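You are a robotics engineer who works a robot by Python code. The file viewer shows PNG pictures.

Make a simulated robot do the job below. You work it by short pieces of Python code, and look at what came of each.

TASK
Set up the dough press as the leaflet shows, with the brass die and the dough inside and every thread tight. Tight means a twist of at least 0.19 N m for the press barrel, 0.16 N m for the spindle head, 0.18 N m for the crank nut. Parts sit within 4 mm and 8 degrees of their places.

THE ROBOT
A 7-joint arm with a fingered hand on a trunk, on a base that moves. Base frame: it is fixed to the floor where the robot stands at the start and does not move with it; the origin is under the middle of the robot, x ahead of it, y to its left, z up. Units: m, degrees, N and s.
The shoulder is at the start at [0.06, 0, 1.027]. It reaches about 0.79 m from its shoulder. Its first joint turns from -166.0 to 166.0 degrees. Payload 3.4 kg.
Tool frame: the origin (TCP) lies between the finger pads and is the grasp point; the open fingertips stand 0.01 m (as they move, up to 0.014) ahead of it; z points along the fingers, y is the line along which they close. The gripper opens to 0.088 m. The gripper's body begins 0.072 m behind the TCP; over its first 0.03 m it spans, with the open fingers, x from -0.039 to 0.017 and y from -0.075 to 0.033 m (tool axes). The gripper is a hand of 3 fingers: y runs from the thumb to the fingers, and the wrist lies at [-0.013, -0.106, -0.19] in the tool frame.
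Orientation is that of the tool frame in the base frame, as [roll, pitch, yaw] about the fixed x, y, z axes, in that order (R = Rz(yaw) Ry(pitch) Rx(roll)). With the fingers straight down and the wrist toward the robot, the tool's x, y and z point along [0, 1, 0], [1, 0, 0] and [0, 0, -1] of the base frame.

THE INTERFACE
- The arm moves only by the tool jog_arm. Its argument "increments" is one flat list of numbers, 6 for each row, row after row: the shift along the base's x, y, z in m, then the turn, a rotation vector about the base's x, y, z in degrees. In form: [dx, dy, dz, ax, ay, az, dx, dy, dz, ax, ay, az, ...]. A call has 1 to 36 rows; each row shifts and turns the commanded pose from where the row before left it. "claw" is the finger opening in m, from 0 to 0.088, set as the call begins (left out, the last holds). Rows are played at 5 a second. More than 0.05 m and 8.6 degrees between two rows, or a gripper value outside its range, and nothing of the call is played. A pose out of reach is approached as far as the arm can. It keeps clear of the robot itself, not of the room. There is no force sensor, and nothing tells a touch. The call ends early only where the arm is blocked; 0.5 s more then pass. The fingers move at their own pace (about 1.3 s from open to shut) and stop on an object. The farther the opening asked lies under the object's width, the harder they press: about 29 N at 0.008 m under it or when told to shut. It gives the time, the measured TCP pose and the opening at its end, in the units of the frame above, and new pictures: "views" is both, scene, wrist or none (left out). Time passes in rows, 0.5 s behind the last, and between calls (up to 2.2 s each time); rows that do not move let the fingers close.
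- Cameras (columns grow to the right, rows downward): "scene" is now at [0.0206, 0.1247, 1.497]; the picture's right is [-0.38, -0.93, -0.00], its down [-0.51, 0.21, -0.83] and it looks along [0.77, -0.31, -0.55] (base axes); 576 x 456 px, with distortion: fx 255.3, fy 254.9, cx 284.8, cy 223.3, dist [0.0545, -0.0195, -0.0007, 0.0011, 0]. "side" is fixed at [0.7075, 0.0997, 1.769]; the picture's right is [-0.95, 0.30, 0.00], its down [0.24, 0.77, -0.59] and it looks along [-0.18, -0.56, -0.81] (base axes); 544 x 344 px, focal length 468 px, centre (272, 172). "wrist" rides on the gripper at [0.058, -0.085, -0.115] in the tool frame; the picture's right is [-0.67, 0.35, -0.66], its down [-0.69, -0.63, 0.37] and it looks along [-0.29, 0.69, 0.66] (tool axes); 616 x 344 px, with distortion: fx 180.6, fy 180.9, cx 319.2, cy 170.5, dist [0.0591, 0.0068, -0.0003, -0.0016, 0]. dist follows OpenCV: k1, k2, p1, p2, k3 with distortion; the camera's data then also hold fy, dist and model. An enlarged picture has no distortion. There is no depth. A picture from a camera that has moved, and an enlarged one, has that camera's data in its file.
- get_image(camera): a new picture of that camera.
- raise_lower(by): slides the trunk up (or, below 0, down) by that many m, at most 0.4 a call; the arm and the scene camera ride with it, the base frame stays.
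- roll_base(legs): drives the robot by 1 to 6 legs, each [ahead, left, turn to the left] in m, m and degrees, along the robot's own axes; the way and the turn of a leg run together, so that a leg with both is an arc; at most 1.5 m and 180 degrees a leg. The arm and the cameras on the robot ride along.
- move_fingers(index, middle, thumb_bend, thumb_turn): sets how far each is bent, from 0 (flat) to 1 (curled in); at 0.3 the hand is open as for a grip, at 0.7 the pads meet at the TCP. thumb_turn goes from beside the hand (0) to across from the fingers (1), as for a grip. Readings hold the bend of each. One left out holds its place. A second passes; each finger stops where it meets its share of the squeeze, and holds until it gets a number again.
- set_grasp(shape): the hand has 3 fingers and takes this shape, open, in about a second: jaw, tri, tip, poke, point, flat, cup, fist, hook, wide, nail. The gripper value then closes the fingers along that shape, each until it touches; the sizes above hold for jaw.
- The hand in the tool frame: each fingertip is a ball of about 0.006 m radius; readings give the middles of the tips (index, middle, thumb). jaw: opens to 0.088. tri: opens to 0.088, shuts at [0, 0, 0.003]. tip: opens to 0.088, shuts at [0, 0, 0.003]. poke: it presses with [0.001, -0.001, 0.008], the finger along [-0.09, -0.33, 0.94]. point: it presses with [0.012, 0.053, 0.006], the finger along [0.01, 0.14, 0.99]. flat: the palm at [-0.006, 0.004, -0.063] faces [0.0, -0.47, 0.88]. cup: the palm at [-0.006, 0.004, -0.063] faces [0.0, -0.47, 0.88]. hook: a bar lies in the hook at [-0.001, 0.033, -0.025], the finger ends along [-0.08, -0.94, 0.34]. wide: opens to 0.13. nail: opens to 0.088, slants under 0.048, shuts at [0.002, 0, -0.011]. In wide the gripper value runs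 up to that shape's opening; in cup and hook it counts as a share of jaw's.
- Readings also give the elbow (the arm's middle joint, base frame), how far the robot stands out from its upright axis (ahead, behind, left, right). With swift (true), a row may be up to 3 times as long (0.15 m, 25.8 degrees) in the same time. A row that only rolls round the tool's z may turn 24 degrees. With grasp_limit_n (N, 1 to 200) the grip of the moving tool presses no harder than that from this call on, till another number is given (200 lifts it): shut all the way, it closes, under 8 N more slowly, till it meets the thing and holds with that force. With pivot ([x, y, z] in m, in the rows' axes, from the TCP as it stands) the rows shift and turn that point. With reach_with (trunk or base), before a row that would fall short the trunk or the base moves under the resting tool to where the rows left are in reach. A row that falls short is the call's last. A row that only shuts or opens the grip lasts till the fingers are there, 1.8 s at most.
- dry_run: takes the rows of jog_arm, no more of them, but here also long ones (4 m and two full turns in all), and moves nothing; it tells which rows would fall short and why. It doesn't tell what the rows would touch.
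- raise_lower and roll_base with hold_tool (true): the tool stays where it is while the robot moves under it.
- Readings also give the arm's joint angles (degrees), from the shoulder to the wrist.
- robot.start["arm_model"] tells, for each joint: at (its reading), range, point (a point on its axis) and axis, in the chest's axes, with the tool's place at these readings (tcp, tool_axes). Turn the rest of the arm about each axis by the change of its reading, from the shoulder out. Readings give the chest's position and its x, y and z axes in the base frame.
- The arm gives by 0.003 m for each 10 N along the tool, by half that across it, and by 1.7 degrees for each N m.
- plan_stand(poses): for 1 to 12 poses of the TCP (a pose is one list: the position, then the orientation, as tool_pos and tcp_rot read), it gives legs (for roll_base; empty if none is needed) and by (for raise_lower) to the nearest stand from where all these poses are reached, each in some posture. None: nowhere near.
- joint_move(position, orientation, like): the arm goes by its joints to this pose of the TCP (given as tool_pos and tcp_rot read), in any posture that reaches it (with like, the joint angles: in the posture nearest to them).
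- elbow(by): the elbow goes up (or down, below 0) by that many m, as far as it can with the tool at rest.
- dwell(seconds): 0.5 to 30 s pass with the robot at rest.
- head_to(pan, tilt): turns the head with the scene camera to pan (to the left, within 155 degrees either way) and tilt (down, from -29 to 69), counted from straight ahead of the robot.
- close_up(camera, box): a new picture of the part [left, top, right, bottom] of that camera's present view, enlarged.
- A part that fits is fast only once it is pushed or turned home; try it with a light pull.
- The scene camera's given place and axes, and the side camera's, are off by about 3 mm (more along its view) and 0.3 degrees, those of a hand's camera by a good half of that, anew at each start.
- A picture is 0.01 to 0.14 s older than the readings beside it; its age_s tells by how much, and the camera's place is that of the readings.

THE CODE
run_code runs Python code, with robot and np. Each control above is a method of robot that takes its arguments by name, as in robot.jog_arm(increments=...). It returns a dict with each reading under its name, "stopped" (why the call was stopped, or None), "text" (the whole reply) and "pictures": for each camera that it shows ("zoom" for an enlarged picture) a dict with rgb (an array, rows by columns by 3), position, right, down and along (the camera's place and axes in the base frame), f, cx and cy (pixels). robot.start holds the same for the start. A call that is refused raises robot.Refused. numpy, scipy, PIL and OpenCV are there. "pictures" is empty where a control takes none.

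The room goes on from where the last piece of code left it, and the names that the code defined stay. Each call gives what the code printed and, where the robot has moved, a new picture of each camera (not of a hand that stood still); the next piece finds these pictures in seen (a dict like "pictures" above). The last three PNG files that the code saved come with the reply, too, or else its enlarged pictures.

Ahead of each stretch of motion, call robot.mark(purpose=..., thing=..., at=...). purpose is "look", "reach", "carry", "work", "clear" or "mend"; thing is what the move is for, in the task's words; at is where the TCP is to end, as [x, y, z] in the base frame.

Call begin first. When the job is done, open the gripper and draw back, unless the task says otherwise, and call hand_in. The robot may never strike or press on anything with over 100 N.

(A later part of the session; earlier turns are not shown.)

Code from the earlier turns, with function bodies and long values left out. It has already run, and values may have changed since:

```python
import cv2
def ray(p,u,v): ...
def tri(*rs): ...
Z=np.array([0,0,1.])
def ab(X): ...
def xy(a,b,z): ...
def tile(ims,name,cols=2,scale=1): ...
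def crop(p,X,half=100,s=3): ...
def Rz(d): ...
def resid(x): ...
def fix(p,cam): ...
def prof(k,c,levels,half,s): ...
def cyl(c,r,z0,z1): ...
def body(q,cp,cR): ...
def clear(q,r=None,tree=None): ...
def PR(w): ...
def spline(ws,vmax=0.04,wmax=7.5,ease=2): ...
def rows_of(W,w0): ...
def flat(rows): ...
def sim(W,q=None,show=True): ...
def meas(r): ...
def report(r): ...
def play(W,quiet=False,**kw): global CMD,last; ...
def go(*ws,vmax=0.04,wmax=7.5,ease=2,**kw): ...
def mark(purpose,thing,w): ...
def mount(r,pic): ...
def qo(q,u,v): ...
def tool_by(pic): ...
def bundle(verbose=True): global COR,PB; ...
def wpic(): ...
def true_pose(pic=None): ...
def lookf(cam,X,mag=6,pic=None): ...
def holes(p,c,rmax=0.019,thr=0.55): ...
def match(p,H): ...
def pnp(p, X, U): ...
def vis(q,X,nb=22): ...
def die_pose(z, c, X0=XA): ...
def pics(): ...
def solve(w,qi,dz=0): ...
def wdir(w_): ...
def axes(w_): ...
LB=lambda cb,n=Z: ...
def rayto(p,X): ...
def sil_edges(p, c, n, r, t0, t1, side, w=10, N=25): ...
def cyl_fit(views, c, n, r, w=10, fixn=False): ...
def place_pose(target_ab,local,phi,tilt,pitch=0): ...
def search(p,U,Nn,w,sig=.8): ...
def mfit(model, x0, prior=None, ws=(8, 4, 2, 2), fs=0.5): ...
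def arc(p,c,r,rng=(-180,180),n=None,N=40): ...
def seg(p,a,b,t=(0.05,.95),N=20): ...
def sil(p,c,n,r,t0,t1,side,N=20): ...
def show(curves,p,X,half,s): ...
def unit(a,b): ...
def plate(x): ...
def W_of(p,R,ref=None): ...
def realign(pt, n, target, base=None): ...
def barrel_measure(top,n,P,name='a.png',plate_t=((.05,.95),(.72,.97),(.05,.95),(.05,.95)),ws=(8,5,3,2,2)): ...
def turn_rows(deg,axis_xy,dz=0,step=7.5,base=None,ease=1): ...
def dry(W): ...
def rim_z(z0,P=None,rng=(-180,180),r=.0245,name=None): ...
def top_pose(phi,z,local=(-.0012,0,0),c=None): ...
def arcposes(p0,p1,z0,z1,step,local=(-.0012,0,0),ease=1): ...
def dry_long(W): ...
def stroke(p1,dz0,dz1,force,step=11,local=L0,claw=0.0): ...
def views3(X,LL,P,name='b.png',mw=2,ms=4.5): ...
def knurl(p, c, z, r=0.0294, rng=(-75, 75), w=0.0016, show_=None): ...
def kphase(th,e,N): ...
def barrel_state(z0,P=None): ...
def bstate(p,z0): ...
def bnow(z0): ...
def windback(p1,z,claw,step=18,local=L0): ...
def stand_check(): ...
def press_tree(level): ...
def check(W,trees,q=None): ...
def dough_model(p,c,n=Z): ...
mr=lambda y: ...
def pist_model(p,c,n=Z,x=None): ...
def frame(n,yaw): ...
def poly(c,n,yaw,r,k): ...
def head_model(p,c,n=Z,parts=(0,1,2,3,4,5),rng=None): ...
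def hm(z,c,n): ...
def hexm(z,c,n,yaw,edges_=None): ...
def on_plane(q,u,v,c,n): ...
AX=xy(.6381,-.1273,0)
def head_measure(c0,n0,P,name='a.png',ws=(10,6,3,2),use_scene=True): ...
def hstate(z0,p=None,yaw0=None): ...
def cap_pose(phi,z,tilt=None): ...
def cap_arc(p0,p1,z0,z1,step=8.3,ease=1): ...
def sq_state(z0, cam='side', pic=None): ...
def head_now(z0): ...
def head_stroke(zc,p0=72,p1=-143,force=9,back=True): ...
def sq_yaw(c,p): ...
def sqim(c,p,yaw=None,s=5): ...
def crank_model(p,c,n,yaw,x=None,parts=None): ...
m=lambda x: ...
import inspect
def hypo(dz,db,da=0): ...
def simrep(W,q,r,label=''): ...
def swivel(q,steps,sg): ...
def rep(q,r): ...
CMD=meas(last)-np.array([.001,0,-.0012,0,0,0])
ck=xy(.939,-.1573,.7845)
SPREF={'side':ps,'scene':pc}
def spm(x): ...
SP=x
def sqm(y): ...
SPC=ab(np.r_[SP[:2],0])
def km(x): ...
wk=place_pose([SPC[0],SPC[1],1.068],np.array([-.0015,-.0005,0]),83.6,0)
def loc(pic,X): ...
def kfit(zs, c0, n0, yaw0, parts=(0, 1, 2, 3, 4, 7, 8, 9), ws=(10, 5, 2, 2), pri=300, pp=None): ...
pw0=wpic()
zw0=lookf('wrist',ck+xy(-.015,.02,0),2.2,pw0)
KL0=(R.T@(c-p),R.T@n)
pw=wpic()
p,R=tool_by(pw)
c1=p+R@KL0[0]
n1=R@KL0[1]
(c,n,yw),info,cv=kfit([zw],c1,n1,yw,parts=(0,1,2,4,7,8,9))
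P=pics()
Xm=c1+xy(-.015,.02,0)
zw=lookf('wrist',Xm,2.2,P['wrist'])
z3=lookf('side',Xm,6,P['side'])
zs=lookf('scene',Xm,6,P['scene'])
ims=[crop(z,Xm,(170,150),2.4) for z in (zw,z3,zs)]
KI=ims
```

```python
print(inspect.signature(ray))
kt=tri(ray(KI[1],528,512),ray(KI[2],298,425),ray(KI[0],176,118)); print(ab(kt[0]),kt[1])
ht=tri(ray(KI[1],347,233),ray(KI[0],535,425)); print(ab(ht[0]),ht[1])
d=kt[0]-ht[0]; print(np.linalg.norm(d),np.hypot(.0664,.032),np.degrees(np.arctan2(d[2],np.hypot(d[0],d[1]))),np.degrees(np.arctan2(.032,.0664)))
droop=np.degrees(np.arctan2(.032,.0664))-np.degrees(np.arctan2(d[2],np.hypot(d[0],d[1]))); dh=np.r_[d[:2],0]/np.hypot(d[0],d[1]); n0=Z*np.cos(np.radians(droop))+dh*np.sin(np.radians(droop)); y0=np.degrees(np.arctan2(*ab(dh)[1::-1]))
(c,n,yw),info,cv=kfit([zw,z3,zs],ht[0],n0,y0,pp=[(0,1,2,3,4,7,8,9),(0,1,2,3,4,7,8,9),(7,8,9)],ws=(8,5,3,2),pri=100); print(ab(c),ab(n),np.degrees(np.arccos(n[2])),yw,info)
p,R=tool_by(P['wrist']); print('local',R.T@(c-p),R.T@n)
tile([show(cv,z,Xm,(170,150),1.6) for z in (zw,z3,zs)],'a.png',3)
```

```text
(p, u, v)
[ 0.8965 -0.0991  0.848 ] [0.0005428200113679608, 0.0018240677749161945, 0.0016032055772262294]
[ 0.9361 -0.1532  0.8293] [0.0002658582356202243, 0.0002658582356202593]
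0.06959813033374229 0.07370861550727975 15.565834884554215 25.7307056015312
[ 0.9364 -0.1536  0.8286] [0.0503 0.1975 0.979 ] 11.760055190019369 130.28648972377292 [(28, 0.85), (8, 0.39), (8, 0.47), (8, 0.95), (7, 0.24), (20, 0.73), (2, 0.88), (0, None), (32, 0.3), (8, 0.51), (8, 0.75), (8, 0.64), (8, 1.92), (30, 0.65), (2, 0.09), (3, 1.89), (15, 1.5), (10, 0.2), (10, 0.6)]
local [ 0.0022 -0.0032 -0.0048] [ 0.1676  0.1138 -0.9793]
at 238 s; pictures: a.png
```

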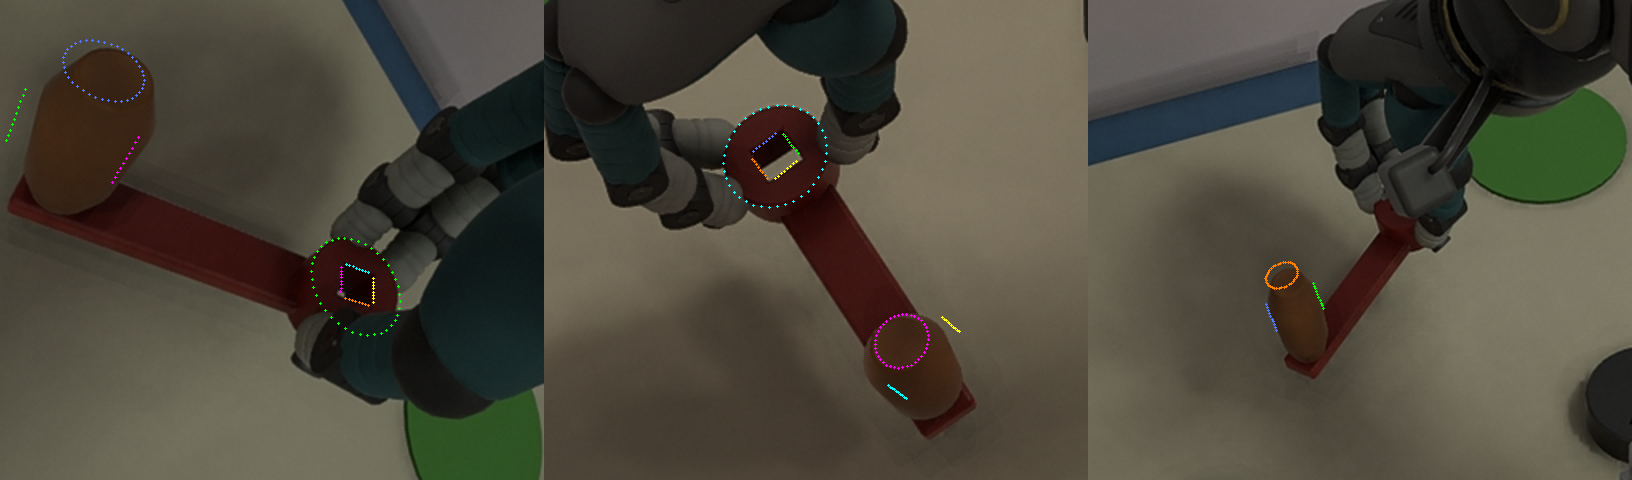

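```python
BOXK=[190,100,370,250]
za=robot.close_up(camera='wrist',box=BOXK)['pictures']['zoom']
r=robot.dwell(seconds=1.0); last=r; report(r)
zb=robot.close_up(camera='wrist',box=BOXK)['pictures']['zoom']
def edges(a,b,name='a.png'):
    ga=cv2.cvtColor(a['rgb'],cv2.COLOR_RGB2GRAY).astype(float); gb=cv2.cvtColor(b['rgb'],cv2.COLOR_RGB2GRAY).astype(float)
    im=np.stack([ga,gb,gb],-1); im=np.clip(im*200/np.percentile(im,98),0,255).astype(np.uint8); tile([cv2.resize(im,None,fx=2,fy=2)],name,1)
edges(za,zb)
```

```text
t 239.1 stopped None 
 meas [ 0.9403 -0.1552  0.8226 20.1566 -0.1     0.1   ] 
 err mm/deg [ 1.77 -1.3   0.1   0.16 -0.1   0.1 ] 
 width 0.0139 bend [0.62, 0.65, 0.62, 1.0] tips [[0.0057, 0.0137, 0.0045], [-0.0098, 0.0118, 0.003], [0.0004, -0.0163, 0.0026]] 
 q [ 42.5  94.8  90.6  57.2 -90.4  51.3  -6.7] elbow [ 0.536 -0.25   1.027] leaflet gap [ 0.027 10.   ] chest z 1.0479
at 239 s; pictures: scene, wrist, side, a.png
```

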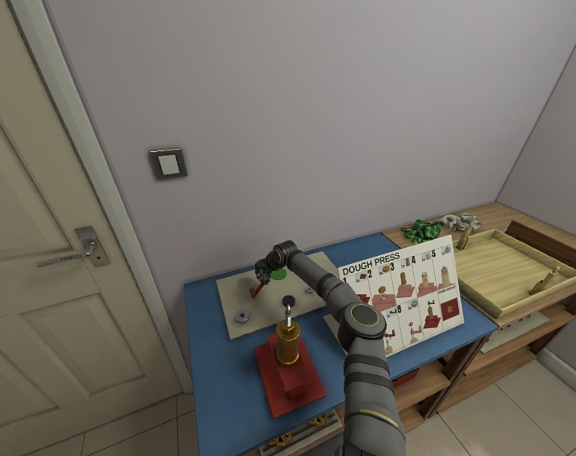

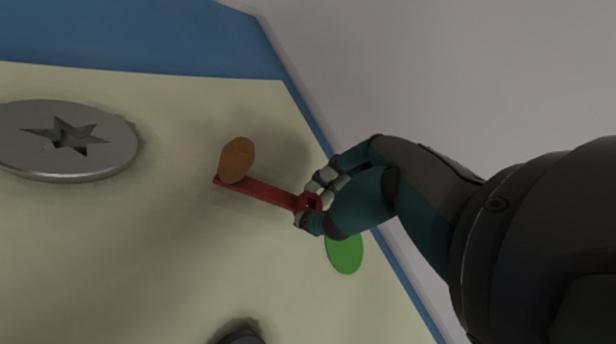

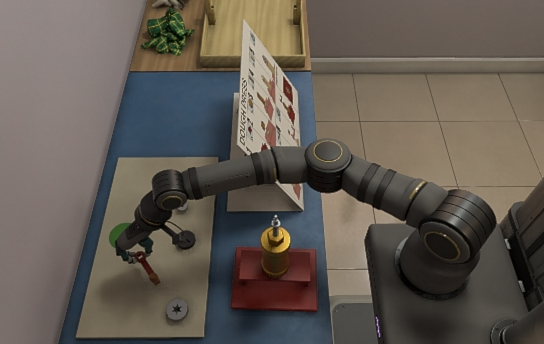

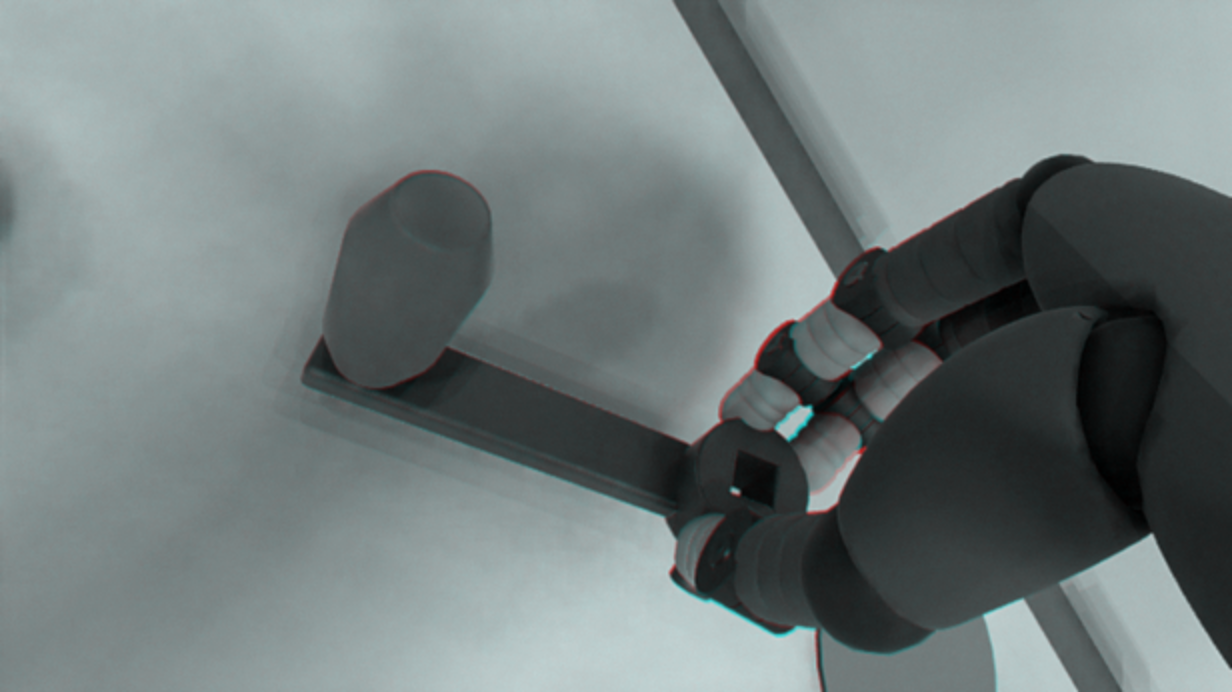

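```python
def shiftcam(p,d):
    q=dict(p); q['position']=np.array(p['position'])+d; return q
KM=dict(r=.0119,h=.0043,ha=.008,hb=.014,w=.007,L=.078,kx=.0664,kz=.032,kr=.0059,kw=.009)
def kmodel(p,c,n,yaw,parts,M=None):
    M=M or KM; e1,e2=frame(n,yaw); L=[]; v=p['position']-c
    if 'hub' in parts: L.append(arc(p,c,M['r'],n=n))
    if 'hole' in parts:
        Q=[c+M['h']*(i*e1+j*e2) for i,j in((1,1),(1,-1),(-1,-1),(-1,1))]; L+=[seg(p,Q[i],Q[(i+1)%4],(.15,.85),8) for i in range(4)]
    if 'arm' in parts:
        for j in (1,-1):
            h=M['hb'] if (v@e2)*j>M['w'] else M['ha']; L.append(seg(p,c-n*h+e1*.018+e2*M['w']*j,c-n*h+e1*.042+e2*M['w']*j,N=14))
    if 'end' in parts:
        h=M['hb'] if v@e1>M['L'] else M['ha']; L.append(seg(p,c-n*h+e1*M['L']+e2*M['w'],c-n*h+e1*M['L']-e2*M['w'],(.15,.85),8))
    if 'ktop' in parts: L.append(arc(p,c+e1*M['kx']+n*M['kz'],M['kr'],n=n,N=30))
    if 'kside' in parts: L+=[sil(p,c+e1*M['kx'],n,M['kw'],.006,.018,j,10) for j in(1,-1)]
    return L
def kfit2(views,c0,n0,yaw0,free=(),ws=(8,5,3,2),wcam=.0015):
    # views: (pic, parts, is_wrist); the wrist picture may slide a little as its place is noisy
    def un(x):
        n=np.r_[x[3]*10,x[4]*10,1.]; M=dict(KM); M.update({k:x[9+i] for i,k in enumerate(free)}); return np.array(x[:3]),n/np.linalg.norm(n),x[5]*1000,np.array(x[6:9]),M
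    def m(x):
        c,n,y,d,M=un(x); return sum([kmodel(p,c+(d if iw else 0),n,y,parts,M) for p,parts,iw in views],[])
    x0=np.r_[c0,n0[0]/n0[2]/10,n0[1]/n0[2]/10,yaw0/1000,0,0,0,[KM[k] for k in free]]
    wt=np.r_[[30]*6,[.5/wcam]*3,[500]*len(free)]
    x,info=mfit(m,x0,prior=lambda x:(x-x0)*wt,ws=ws); return un(x),info,m(x)
P=pics(); zw=lookf('wrist',Xm,2.2,P['wrist']); z3=lookf('side',Xm,6,P['side']); zs=lookf('scene',Xm,6,P['scene'])
# first each view alone, from a few starts
best={}
for nm,z,parts in (('side',z3,('hub','hole','arm','end','ktop')),('wrist',zw,('hub','hole','arm','ktop'))):
    res=[]
    for roll in (-4,0,4,8):
        e1,e2=frame(n0,126.5); nn=n0*np.cos(np.radians(roll))-e2*np.sin(np.radians(roll))
        (c,n,yw,d,M),info,cv=kfit2([(z,parts,False)],ht[0],nn,127,ws=(14,8,5,3,2))
        sc=sum(k/(1+(e or 9)) for k,e in info); res.append((sc,c,n,yw,info,cv))
    b=max(res,key=lambda t:t[0]); best[nm]=b; print(nm,round(b[0]),ab(b[1]),ab(b[2]),b[3],b[4])
tile([show(best['wrist'][5],zw,Xm,(170,150),2.2),show(best['side'][5],z3,Xm,(170,150),2.2)],'a.png',2)
```

```text
side 99 [ 0.9423 -0.1638  0.8096] [-0.0444  0.1497  0.9877] 127.19533963922974 [(36, 0.27), (8, 1.0), (8, 0.12), (8, 0.26), (8, 0.83), (14, 0.01), (14, 0.01), (2, 0.38), (25, 0.27)]
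wrist 78 [ 0.939  -0.1559  0.8239] [-0.0517  0.1373  0.9892] 126.45212344821321 [(29, 0.5), (8, 0.2), (8, 0.16), (8, 0.55), (8, 0.24), (14, 0.17), (0, None), (26, 0.21)]
at 239 s; pictures: a.png
```

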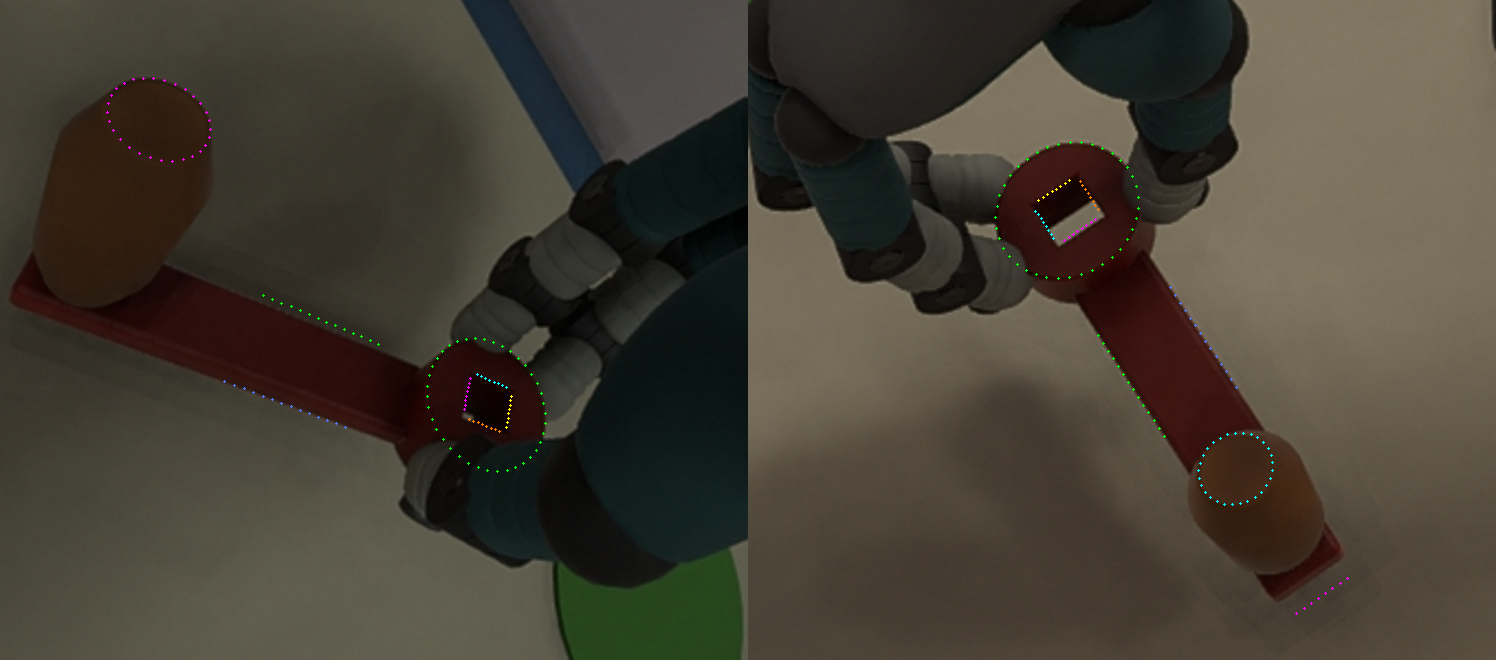

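```python
KM.update(ha=.0095,w=.0065,L=.0755)
VW=[(z3,('hub','hole','arm','end','ktop'),False),(zw,('hub','hole','arm','end','ktop'),True),(zs,('arm','end','ktop','kside'),False)]
(c,n,yw,d,M),info,cv=kfit2(VW,xy(.938,-.1555,.8255),best['wrist'][2],126.7,free=('ha','hb','w','L','kx','kz','kw','h'),ws=(12,8,5,3,2))
print(ab(c),ab(n),np.degrees(np.arccos(n[2])),yw,'wrist shift',ab(d),{k:round(v,4) for k,v in M.items()},info)
tile([show(cv,z,Xm,(170,150),1.6) for z in (zw,z3,zs)],'a.png',3)
print(meas(last),true_pose(P['wrist']))
```

```text
[ 0.938  -0.157   0.8232] [-0.0359  0.1413  0.9893] 8.380274416443813 127.21609356926768 wrist shift [0.0004 0.0012 0.0015] {'r': 0.0119, 'h': np.float64(0.0044), 'ha': np.float64(0.0093), 'hb': np.float64(0.0127), 'w': np.float64(0.0069), 'L': np.float64(0.0739), 'kx': np.float64(0.0662), 'kz': np.float64(0.0321), 'kr': 0.0059, 'kw': np.float64(0.009)} [(38, 0.37), (8, 0.23), (8, 0.42), (8, 0.24), (8, 0.38), (14, 0.05), (14, 0.05), (6, 0.01), (27, 0.49), (28, 0.35), (8, 0.3), (8, 0.27), (8, 0.02), (7, 0.49), (14, 0.01), (14, 0.22), (5, 0.01), (26, 0.22), (14, 0.02), (14, 0.01), (8, 0.01), (27, 0.47), (10, 0.28), (9, 0.21)]
[ 0.9403 -0.1552  0.8226 20.1566 -0.1     0.1   ] [ 0.9383 -0.1565  0.8244 20.1479 -0.0251  0.1604]
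at 239 s; pictures: a.png
```

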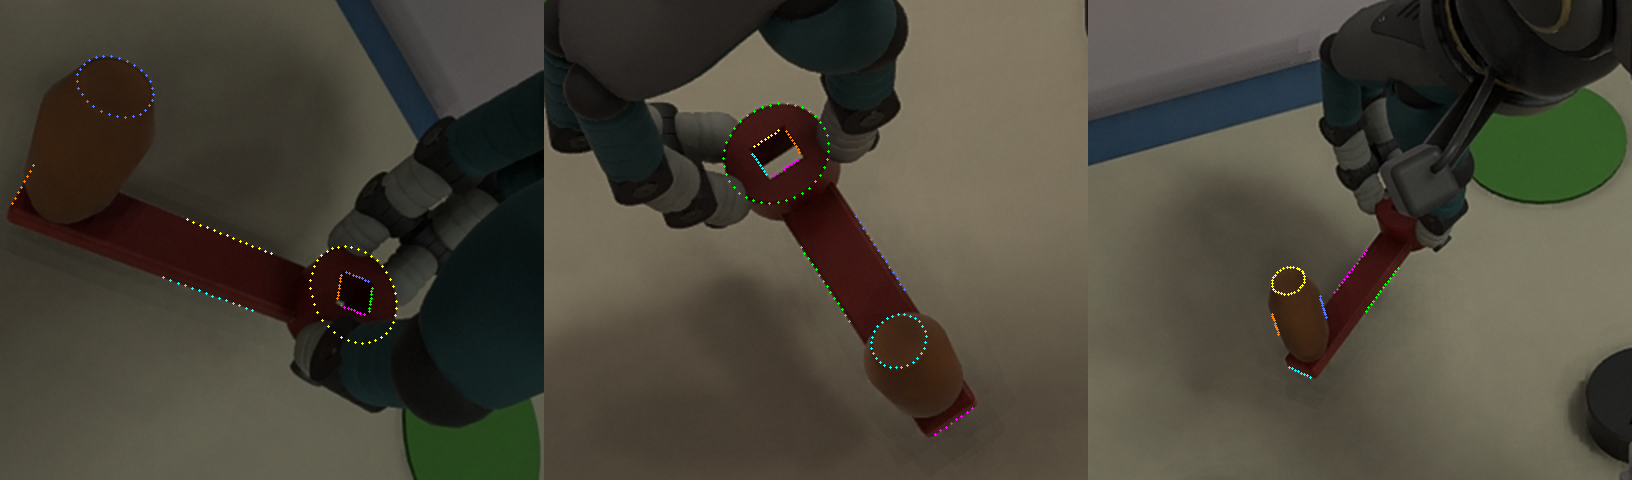

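```python
KM={k:float(v) for k,v in M.items()}
def kframe(n,yaw): e1,e2=frame(n,yaw); return np.stack([e1,e2,n],1)
def k_cmd(c,n,yaw,ct,yawt,base=None):
    # command that brings the crank from (c,n,yaw) to ct, upright, at yawt
    b=CMD if base is None else base; p,R=PR(b); dR=kframe(Z,yawt)@kframe(n,yaw).T
    return W_of(ct+dR@(p-c),dR@R,b)
YK=190.3
wk=k_cmd(c,n,yw,xy(SPC[0],SPC[1],1.067),YK); print(wk)
p,R=PR(CMD); KLOC=(R.T@(c-p),R.T@kframe(n,yw))
f=lambda s:np.r_[CMD[3:]+(wk[3:]-CMD[3:])*s]
W=spline([CMD,np.r_[.91,-.15,.94,f(.14)],np.r_[.80,-.135,1.072,f(.57)],np.r_[wk[:3]+[.04,0,.012],f(.92)],wk],vmax=.03,wmax=5,ease=3)
qs=simrep(W,np.array(last['joint angles']),last); print(dry(W))
# clearance of the crank's underside from the spindle
ds=[]
for w in W:
    p,R=PR(w); cc=p+R@KLOC[0]; F=R@KLOC[1]; pts=cc+np.array([[x,y_,-.014] for x in np.linspace(-.012,.074,20) for y_ in(-.007,0,.007)])@F.T
    ds.append(np.linalg.norm(pts-xy(SPC[0],SPC[1],1.0427),axis=1).min())
print(np.round(ds,3))
r=play(W)
```

```text
[ 0.6353 -0.1251  1.0668 82.9237  8.3379 -0.8447]
 20 q [ 72.  89. 126. 101. -47. 102. -35.] err 0.0 leaf (0.027, 10, 0) press (0.075, 7, 0) elbow [ 0.43 -0.34  1.07] margin [ 92.  24.  21.  46.  74.  13. 137.]
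every row is in reach
[0.344 0.333 0.315 0.291 0.267 0.243 0.218 0.193 0.168 0.144 0.121 0.098
 0.075 0.052 0.03  0.021 0.022 0.018 0.013 0.01 ]
t 244.3 stopped None 
 meas [ 0.6366 -0.1276  1.0667 82.8566  8.2    -0.6   ] 
 err mm/deg [ 1.26 -2.54 -0.07 -0.07 -0.14  0.24] 
 width 0.0139 bend [0.63, 0.65, 0.62, 1.0] tips [[0.0057, 0.0137, 0.0045], [-0.0085, 0.0119, 0.0031], [-0.0007, -0.0165, 0.0037]] 
 q [ 77.3  81.2 119.3 100.  -40.4  96.5 -41. ] elbow [ 0.406 -0.342  1.106] leaflet gap [ 0.152 28.   ] chest z 1.0478
at 244 s; pictures: scene, wrist, side
```

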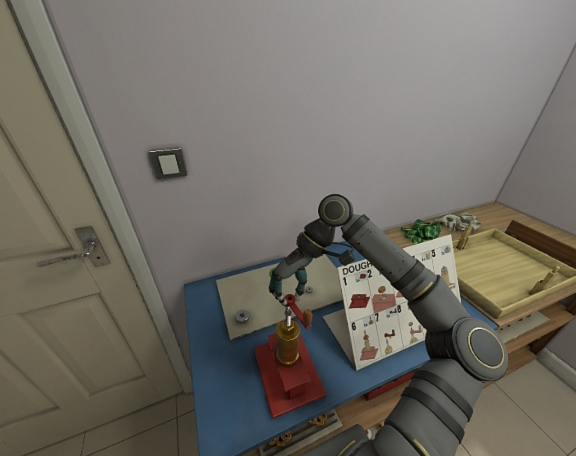

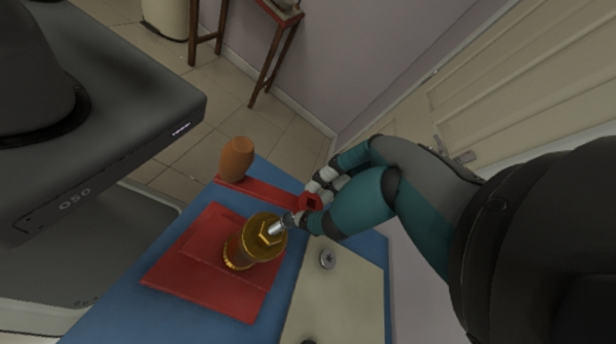

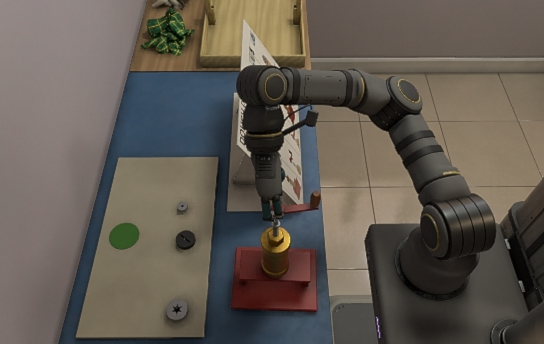

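```python
def kpred():
    p,R=PR(CMD); c=p+R@KLOC[0]; F=R@KLOC[1]; return c,F[:,2],np.degrees(np.arctan2(*ab(F[:,0])[1::-1]))%360
def kviews(c):
    P=pics(); X=c+xy(-.025,-.004,-.004); return P,X,lookf('wrist',X,2.2,P['wrist']),lookf('side',X,6,P['side']),lookf('scene',X,6,P['scene'])
c0,n0,y0=kpred(); P,Xm,zw,z3,zs=kviews(c0)
VW=[(z3,('arm','end','ktop','kside'),False),(zw,('hub','hole','arm','end','ktop'),True),(zs,('hub','hole','arm','ktop','kside'),False)]
(c,n,yw,d,M),info,cv=kfit2(VW,c0,n0,y0,ws=(12,8,5,3,2))
print(ab(c),ab(n),np.degrees(np.arccos(n[2])),yw,'wrist shift',ab(d),info)
def spc(p,c=None):
    c=np.r_[SP[:2],0] if c is None else c
    return [arc(p,c+Z*SP[2],SP[3]),arc(p,c+Z*SP[4],SP[5],(-110,110))]+[sil(p,c,Z,SP[6],1.033,1.039,j,10) for j in(1,-1)]
tile([show(cv+spc(z),z,Xm,(150,130),2.6) for z in (z3,zs)],'a.png',2)
tile([show(cv+spc(zw),zw,Xm,(200,150),2.6)],'b.png',1)
```

```text
[ 0.6345 -0.1293  1.068 ] [-0.0251  0.0102  0.9996] 1.554492961671242 188.66218266058 wrist shift [ 0.0018  0.0023 -0.0012] [(14, 0.86), (14, 0.26), (4, 0.18), (29, 0.73), (10, 0.5), (10, 0.5), (31, 0.26), (8, 0.01), (8, 0.0), (8, 0.01), (7, 0.23), (14, 0.19), (14, 0.55), (5, 0.76), (26, 0.35), (35, 0.2), (8, 0.27), (8, 0.08), (8, 0.23), (8, 0.32), (14, 0.02), (14, 0.01), (28, 0.52), (10, 0.41), (10, 0.51)]
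at 244 s; pictures: a.png, b.png
```

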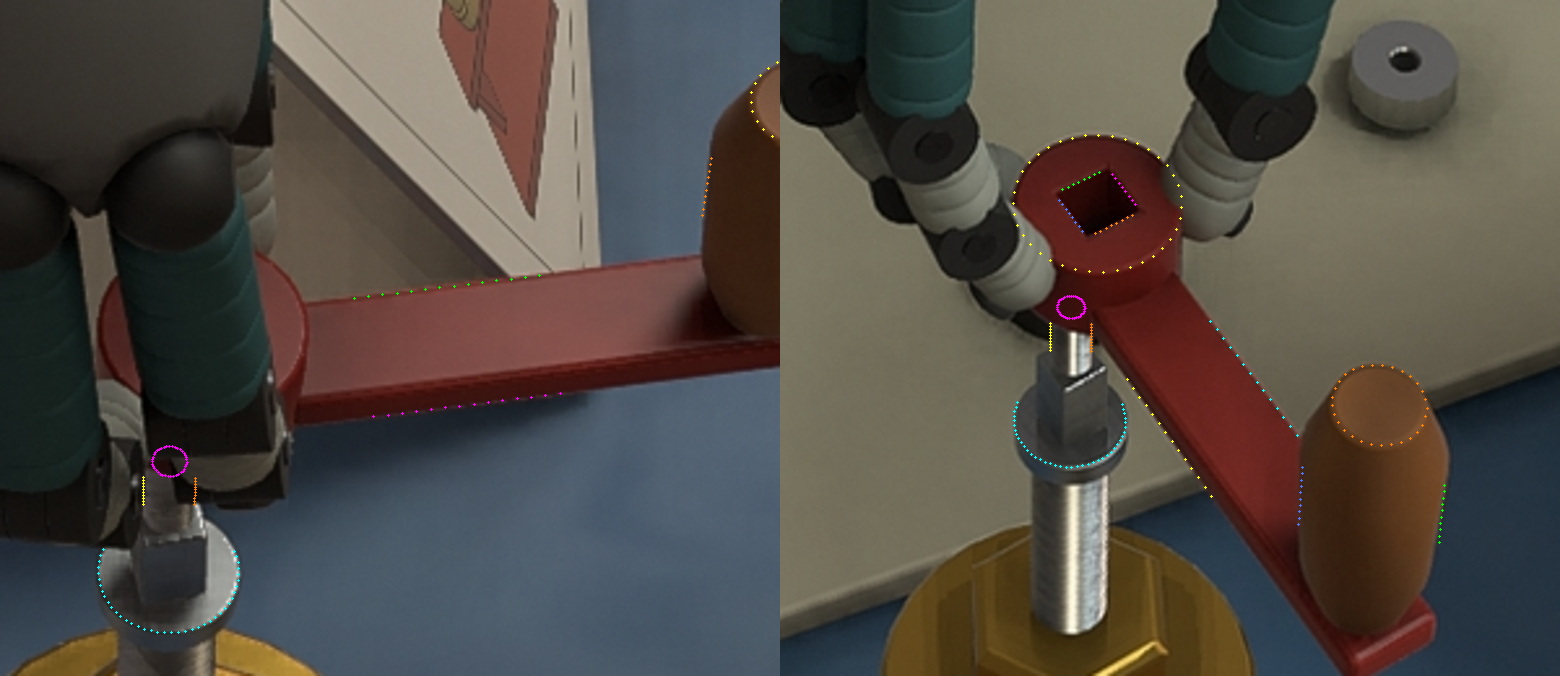

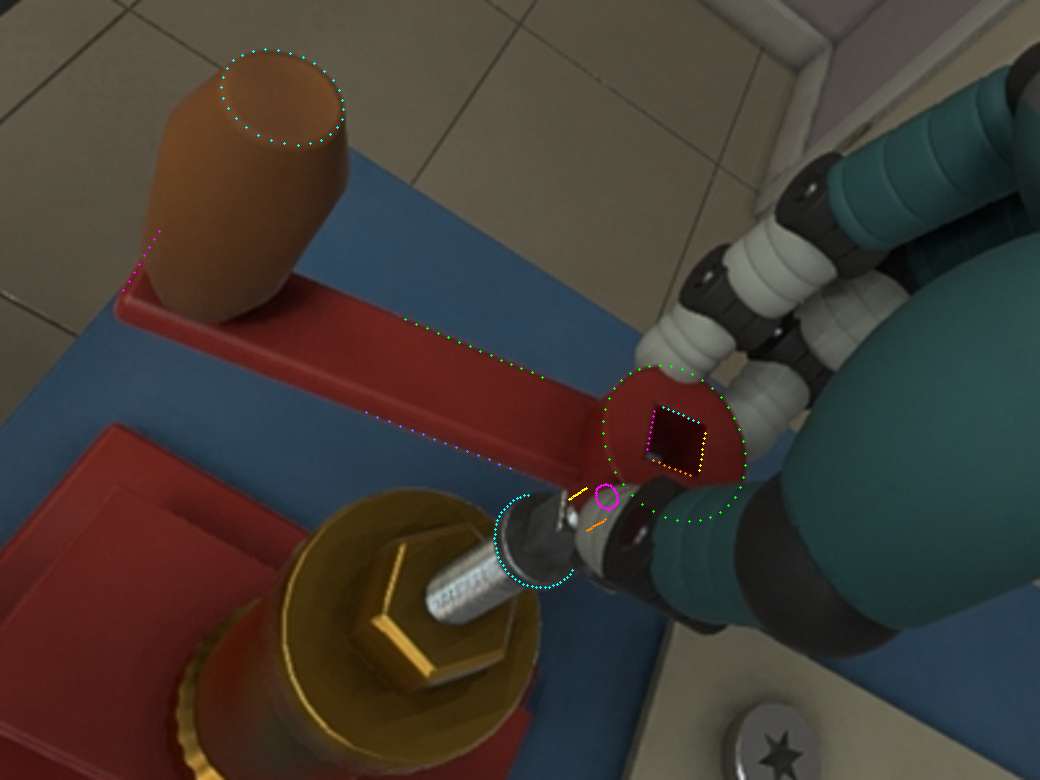

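```python
C0=np.r_[SP[:2],0]
def tie(p,parts,ws=(6,3,2),wz=100):
    # slide the camera (across its view only) so that the spindle lands where the reference has it
    def m(x):
        d=p['right']*x[0]+p['down']*x[1]; c=C0+d; L=[]
        if 'flange' in parts: L.append(arc(p,c+Z*SP[4],SP[5],(-100,100)))
        if 'flangeL' in parts: L+=[arc(p,c+Z*SP[4],SP[5],(-100,100))]
        if 'rod' in parts: L+=[sil(p,c,Z,RODR,.99,1.003,j,10) for j in(1,-1)]
        if 'tip' in parts: L.append(arc(p,c+Z*SP[2],SP[3]))
        return L
    x,info=mfit(m,[0,0],ws=ws); d=p['right']*x[0]+p['down']*x[1]; return shiftcam(p,-d),x,info
RODR=.006
for nm,p in SPREF.items(): print('ref',nm,tie(p,('flange',))[1:])
z3t,x3,i3=tie(z3,('flange',)); zst,xs,i_s=tie(zs,('flange',)); zwt,xw,iw=tie(zw,('flange',)); print(x3,i3,xs,i_s,xw,iw)
def hubarcs(p,c,n): return [arc(p,c,KM['r'],(60,130),n=n,N=10),arc(p,c,KM['r'],(-110,-75),n=n,N=8)]
_km=kmodel
def kmodel(p,c,n,yaw,parts,M=None):
    L=_km(p,c,n,yaw,parts,M)
    if 'hubLR' in parts: L+=hubarcs(p,c,n)
    return L
for wc in (.0015,.0003):
    VW=[(z3t,('hubLR','arm','end','ktop','kside'),False),(zwt,('hub','hole','arm','end','ktop'),True),(zst,('hub','hole','arm','end','ktop','kside'),False)]
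    (c,n,yw,d,M),info,cv=kfit2(VW,c,n,yw,ws=(5,3,2),wcam=wc)
    print(ab(c),ab(n),yw,'wrist shift',ab(d),info)
for v in VW:
    (c_,n_,yw_,d_,M),info,_=kfit2([(v[0],v[1],False)],c,n,yw,ws=(3,2)); print('alone',ab(c_),ab(n_),yw_)
tile([show(cv+spc(z),z,Xm,(190,150),1.6) for z in (z3t,zst,zwt)],'a.png',3)
```

```text
ref side (array([0., 0.]), [(32, 0.01)])
ref scene (array([-0.0001, -0.0002]), [(37, 0.29)])
[0. 0.] [(37, 0.2)] [ 0.0001 -0.0002] [(38, 0.29)] [-0.0001  0.0006] [(28, 0.33)]
[ 0.6345 -0.1292  1.0678] [-0.0235  0.0087  0.9997] 188.71308658021863 wrist shift [ 0.0015  0.0026 -0.0006] [(14, 1.59), (14, 0.47), (4, 0.16), (29, 0.96), (10, 0.38), (10, 0.5), (10, 1.17), (4, 0.29), (32, 0.27), (8, 0.02), (8, 0.04), (8, 0.02), (7, 0.2), (14, 0.25), (14, 0.5), (5, 0.49), (27, 0.52), (35, 0.24), (8, 0.01), (8, 0.03), (8, 0.24), (8, 0.27), (14, 0.02), (14, 0.02), (8, 0.28), (28, 0.72), (10, 0.65), (10, 0.4)]
[ 0.6345 -0.1292  1.0678] [-0.0236  0.0084  0.9997] 188.70458348312025 wrist shift [ 0.0014  0.0026 -0.0005] [(14, 1.58), (14, 0.47), (4, 0.16), (29, 0.98), (10, 0.38), (10, 0.49), (10, 1.14), (4, 0.28), (31, 0.28), (8, 0.02), (8, 0.04), (8, 0.02), (7, 0.18), (14, 0.24), (14, 0.51), (5, 0.55), (27, 0.47), (35, 0.24), (8, 0.01), (8, 0.05), (8, 0.25), (8, 0.28), (14, 0.03), (14, 0.03), (8, 0.28), (27, 0.7), (10, 0.64), (10, 0.4)]
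alone [ 0.635  -0.1269  1.0721] [-0.0254  0.0122  0.9996] 188.7720888512018
alone [ 0.6348 -0.1284  1.0672] [-0.0049 -0.04    0.9992] 187.34252438575749
alone [ 0.6348 -0.1294  1.0673] [-0.0242  0.0122  0.9996] 188.56675804942347
at 244 s; pictures: a.png
```

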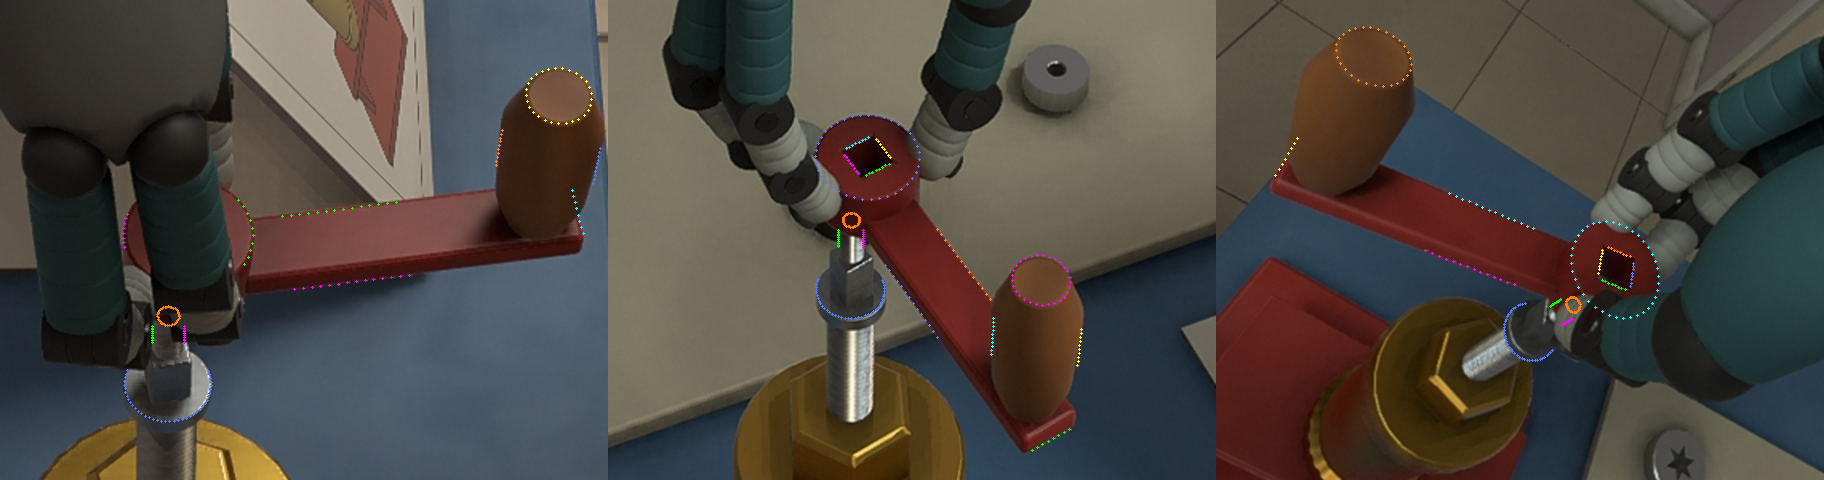

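```python
w1=k_cmd(c,n,yw,xy(SPC[0],SPC[1],1.0605),YK); w2=w1-[0,0,.0115,0,0,0]; print(w1)
p,R=PR(CMD); KLOC=(R.T@(c-p),R.T@kframe(n,yw))
W=np.vstack([spline([CMD,w1],vmax=.005,wmax=2,ease=1),[w1],spline([w1,w2],vmax=.004,ease=1)]); print(len(W))
r=play(W)
def kmeas(name='a.png',ws=(8,5,3,2),init=None):
    global P,Xm,z3t,zst,zwt
    c0,n0,y0=init or kpred(); P,Xm,zw,z3,zs=kviews(c0); z3t=z3; zst=shiftcam(zs,-(zs['right']*xs[0]+zs['down']*xs[1])); zwt=zw
    VW=[(z3t,('hubLR','arm','ktop','kside'),False),(zwt,('hub','hole','arm','ktop'),True),(zst,('hub','hole','arm','end','ktop','kside'),False)]
    (c,n,yw,d,M),info,cv=kfit2(VW,c0,n0,y0,ws=ws)
    print('hub top',ab(c),'off mm',((ab(c)-SPC)[:2]*1000).round(2),'lean',np.degrees(ab(n)[:2]).round(1),'yaw',round(yw,1),'pred',ab(c0),'wrist shift',ab(d),[e for k,e in info])
    tile([show(cv+spc(z),z,Xm,(190,150),1.6) for z in (z3t,zst,zwt)],name,3)
    zz=[lookf('scene',c-Z*.008,12,P['scene']),lookf('wrist',c-Z*.008,5,P['wrist']),lookf('side',c-Z*.012,12,P['side'])]
    tile([np.clip(crop(z,c-Z*.008,(140,140),2)['rgb'].astype(float)*1.5,0,255).astype(np.uint8) for z in zz],'b.png',3)
    return c,n,yw
c,n,yw=kmeas()
```

```text
[ 0.6387 -0.1228  1.0595 84.5617  9.7369 -1.1631]
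8
t 246.2 stopped None 
 meas [ 0.6413 -0.1231  1.0483 84.4566  9.5    -1.    ] 
 err mm/deg [ 2.58 -0.35  0.28 -0.11 -0.24  0.16] 
 width 0.0139 bend [0.63, 0.65, 0.62, 1.0] tips [[0.0061, 0.0132, 0.0044], [-0.0085, 0.0119, 0.0031], [-0.0007, -0.0165, 0.0037]] 
 q [ 76.1  82.6 116.6 100.3 -41.1  95.9 -42.6] elbow [ 0.413 -0.338  1.095] leaflet gap [ 0.149 28.   ] chest z 1.0478
hub top [ 0.6391 -0.1253  1.0495] off mm [1.11 1.61] lean [-0.4  0.5] yaw 189.0 pred [ 0.638 -0.127  1.049] wrist shift [-0.0001 -0.0028 -0.0011] [1.19, 0.05, 1.2, 0.39, 0.61, 0.97, 0.31, 0.94, 1.75, 1.12, 0.71, 1.68, 0.47, 1.27, 1.04, 0.5, 0.02, 0.02, 0.28, 0.03, 0.21, 0.23, 0.07, 1.21, 0.51, 0.59]
at 246 s; pictures: scene, wrist, side, a.png, b.png
```

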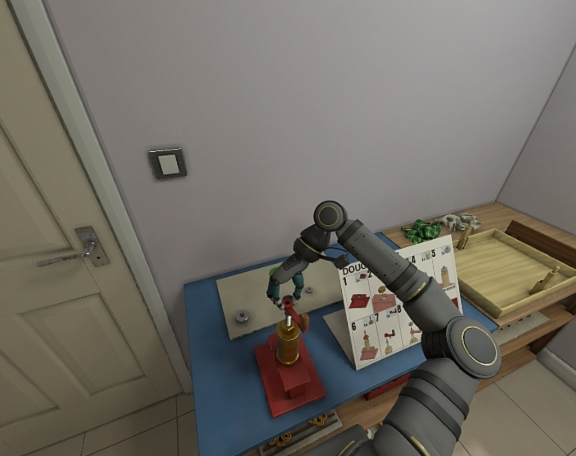

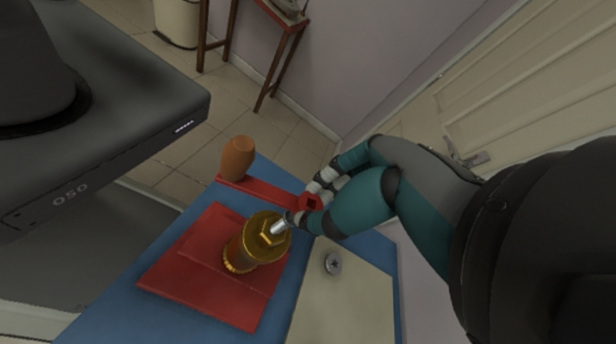

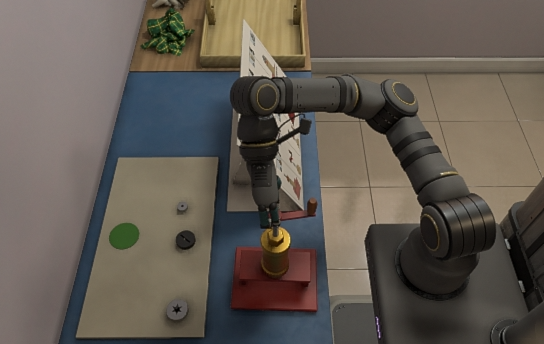

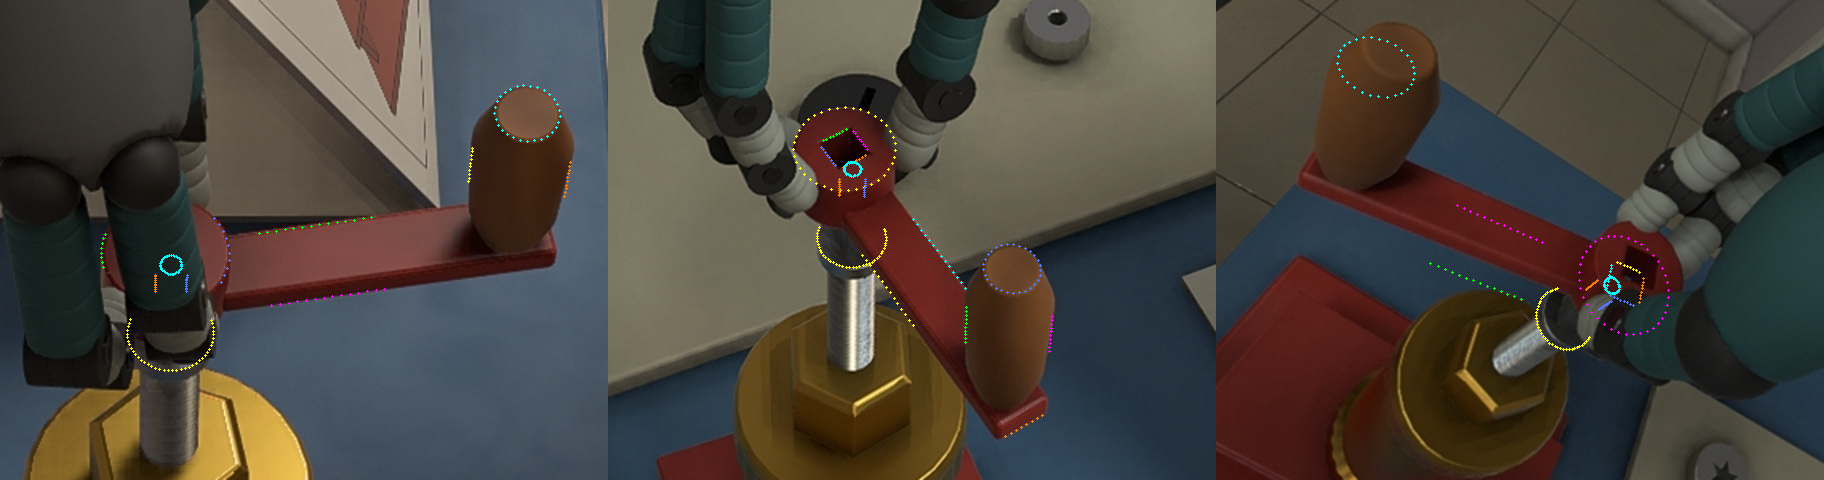

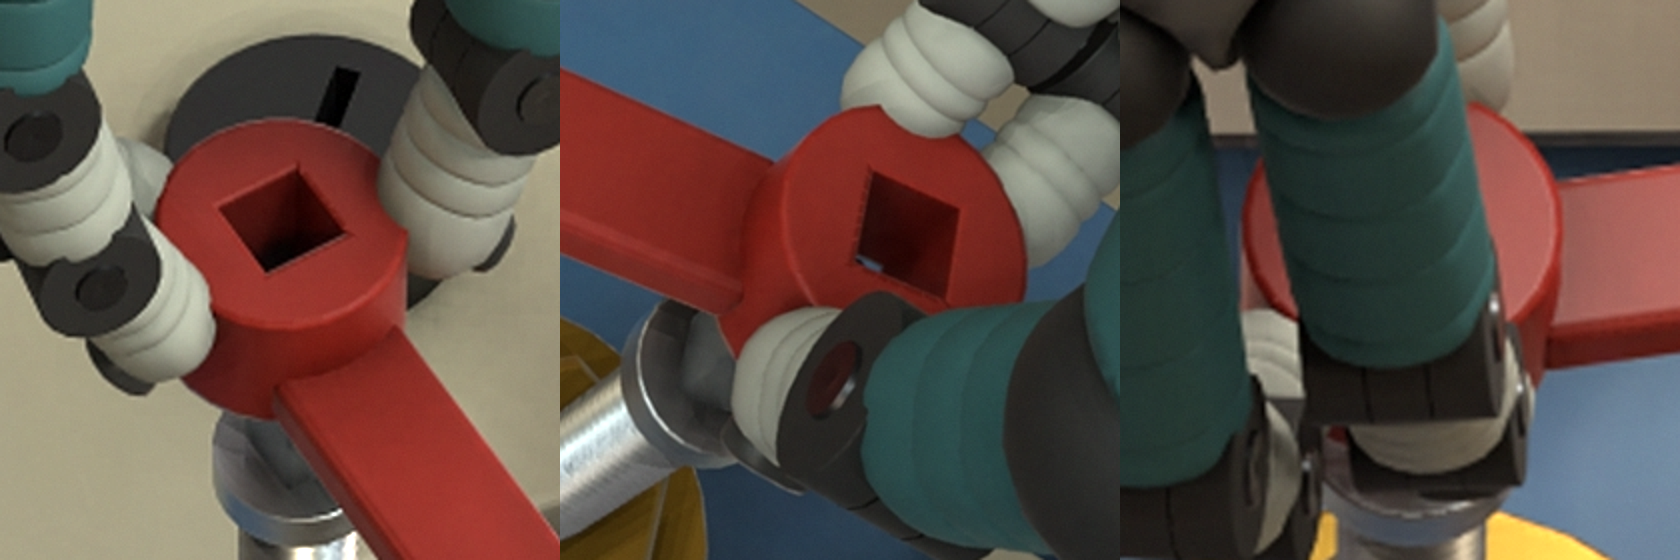

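```python
def kmeas(name='a.png',ws=(10,6,3,2),init=None,zoom=True):
    global P,Xm,z3t,zst,zwt
    c0,n0,y0=init or kpred(); P,Xm,zw,z3,zs=kviews(c0); z3t=z3; zst=shiftcam(zs,-(zs['right']*xs[0]+zs['down']*xs[1])); zwt=zw
    VW=[(z3t,('hubLR','arm','ktop','kside'),False),(zst,('hub','hole','arm','end','ktop','kside'),False)]
    (c,n,yw,d,M),info,cv=kfit2(VW,c0,n0,y0,ws=ws)
    print('hub top',ab(c),'off mm',((ab(c)-SPC)[:2]*1000).round(2),'lean',np.degrees(ab(n)[:2]).round(1),'yaw',round(yw,1),'pred',ab(c0),[e for k,e in info])
    tile([show(cv+spc(z),z,Xm,(190,150),2.2) for z in (z3t,zst)],name,2)
    if zoom:
        zz=[lookf('scene',c-Z*.008,12,P['scene']),lookf('wrist',c-Z*.008,5,P['wrist']),lookf('side',c-Z*.012,12,P['side'])]
        tile([np.clip(crop(z,c-Z*.008,(140,140),2)['rgb'].astype(float)*1.5,0,255).astype(np.uint8) for z in zz],'b.png',3)
    return c,n,yw
c,n,yw=kmeas(init=(c,n,yw),zoom=False)
# rod and cap as a check that the press itself stands where it stood
def rodoff(p):
    def m(x): return [sil(p,C0+p['right']*x[0],Z,x[1],.985,1.000,j,10) for j in(1,-1)]
    return mfit(m,[0,.006],ws=(6,3,2))
print(rodoff(z3t),rodoff(zst)); print([rodoff(lookf(k,np.r_[AX[:2],1.0],6,P[k])) for k in('side','scene')]); print([rodoff(p) for p in SPREF.values()])
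```

```text
hub top [ 0.6391 -0.1254  1.0496] off mm [1.14 1.6 ] lean [-0.5  0.3] yaw 189.0 pred [ 0.6391 -0.1253  1.0495] [1.05, 0.04, 1.07, 0.45, 0.62, 0.96, 0.31, 0.62, 0.01, 0.02, 0.49, 0.02, 0.23, 0.23, 0.16, 1.16, 0.27, 0.62]
(array([-0.0001,  0.0058]), [(9, 0.03), (10, 0.0)]) (array([0.    , 0.0058]), [(10, 0.18), (10, 0.02)])
[(array([-0.0002,  0.0058]), [(9, 0.0), (10, 0.02)]), (array([0.0002, 0.0057]), [(10, 0.03), (10, 0.02)])]
[(array([-0.0001,  0.0058]), [(9, 0.01), (10, 0.0)]), (array([-0.    ,  0.0057]), [(10, 0.02), (10, 0.2)])]
at 246 s; pictures: a.png
```

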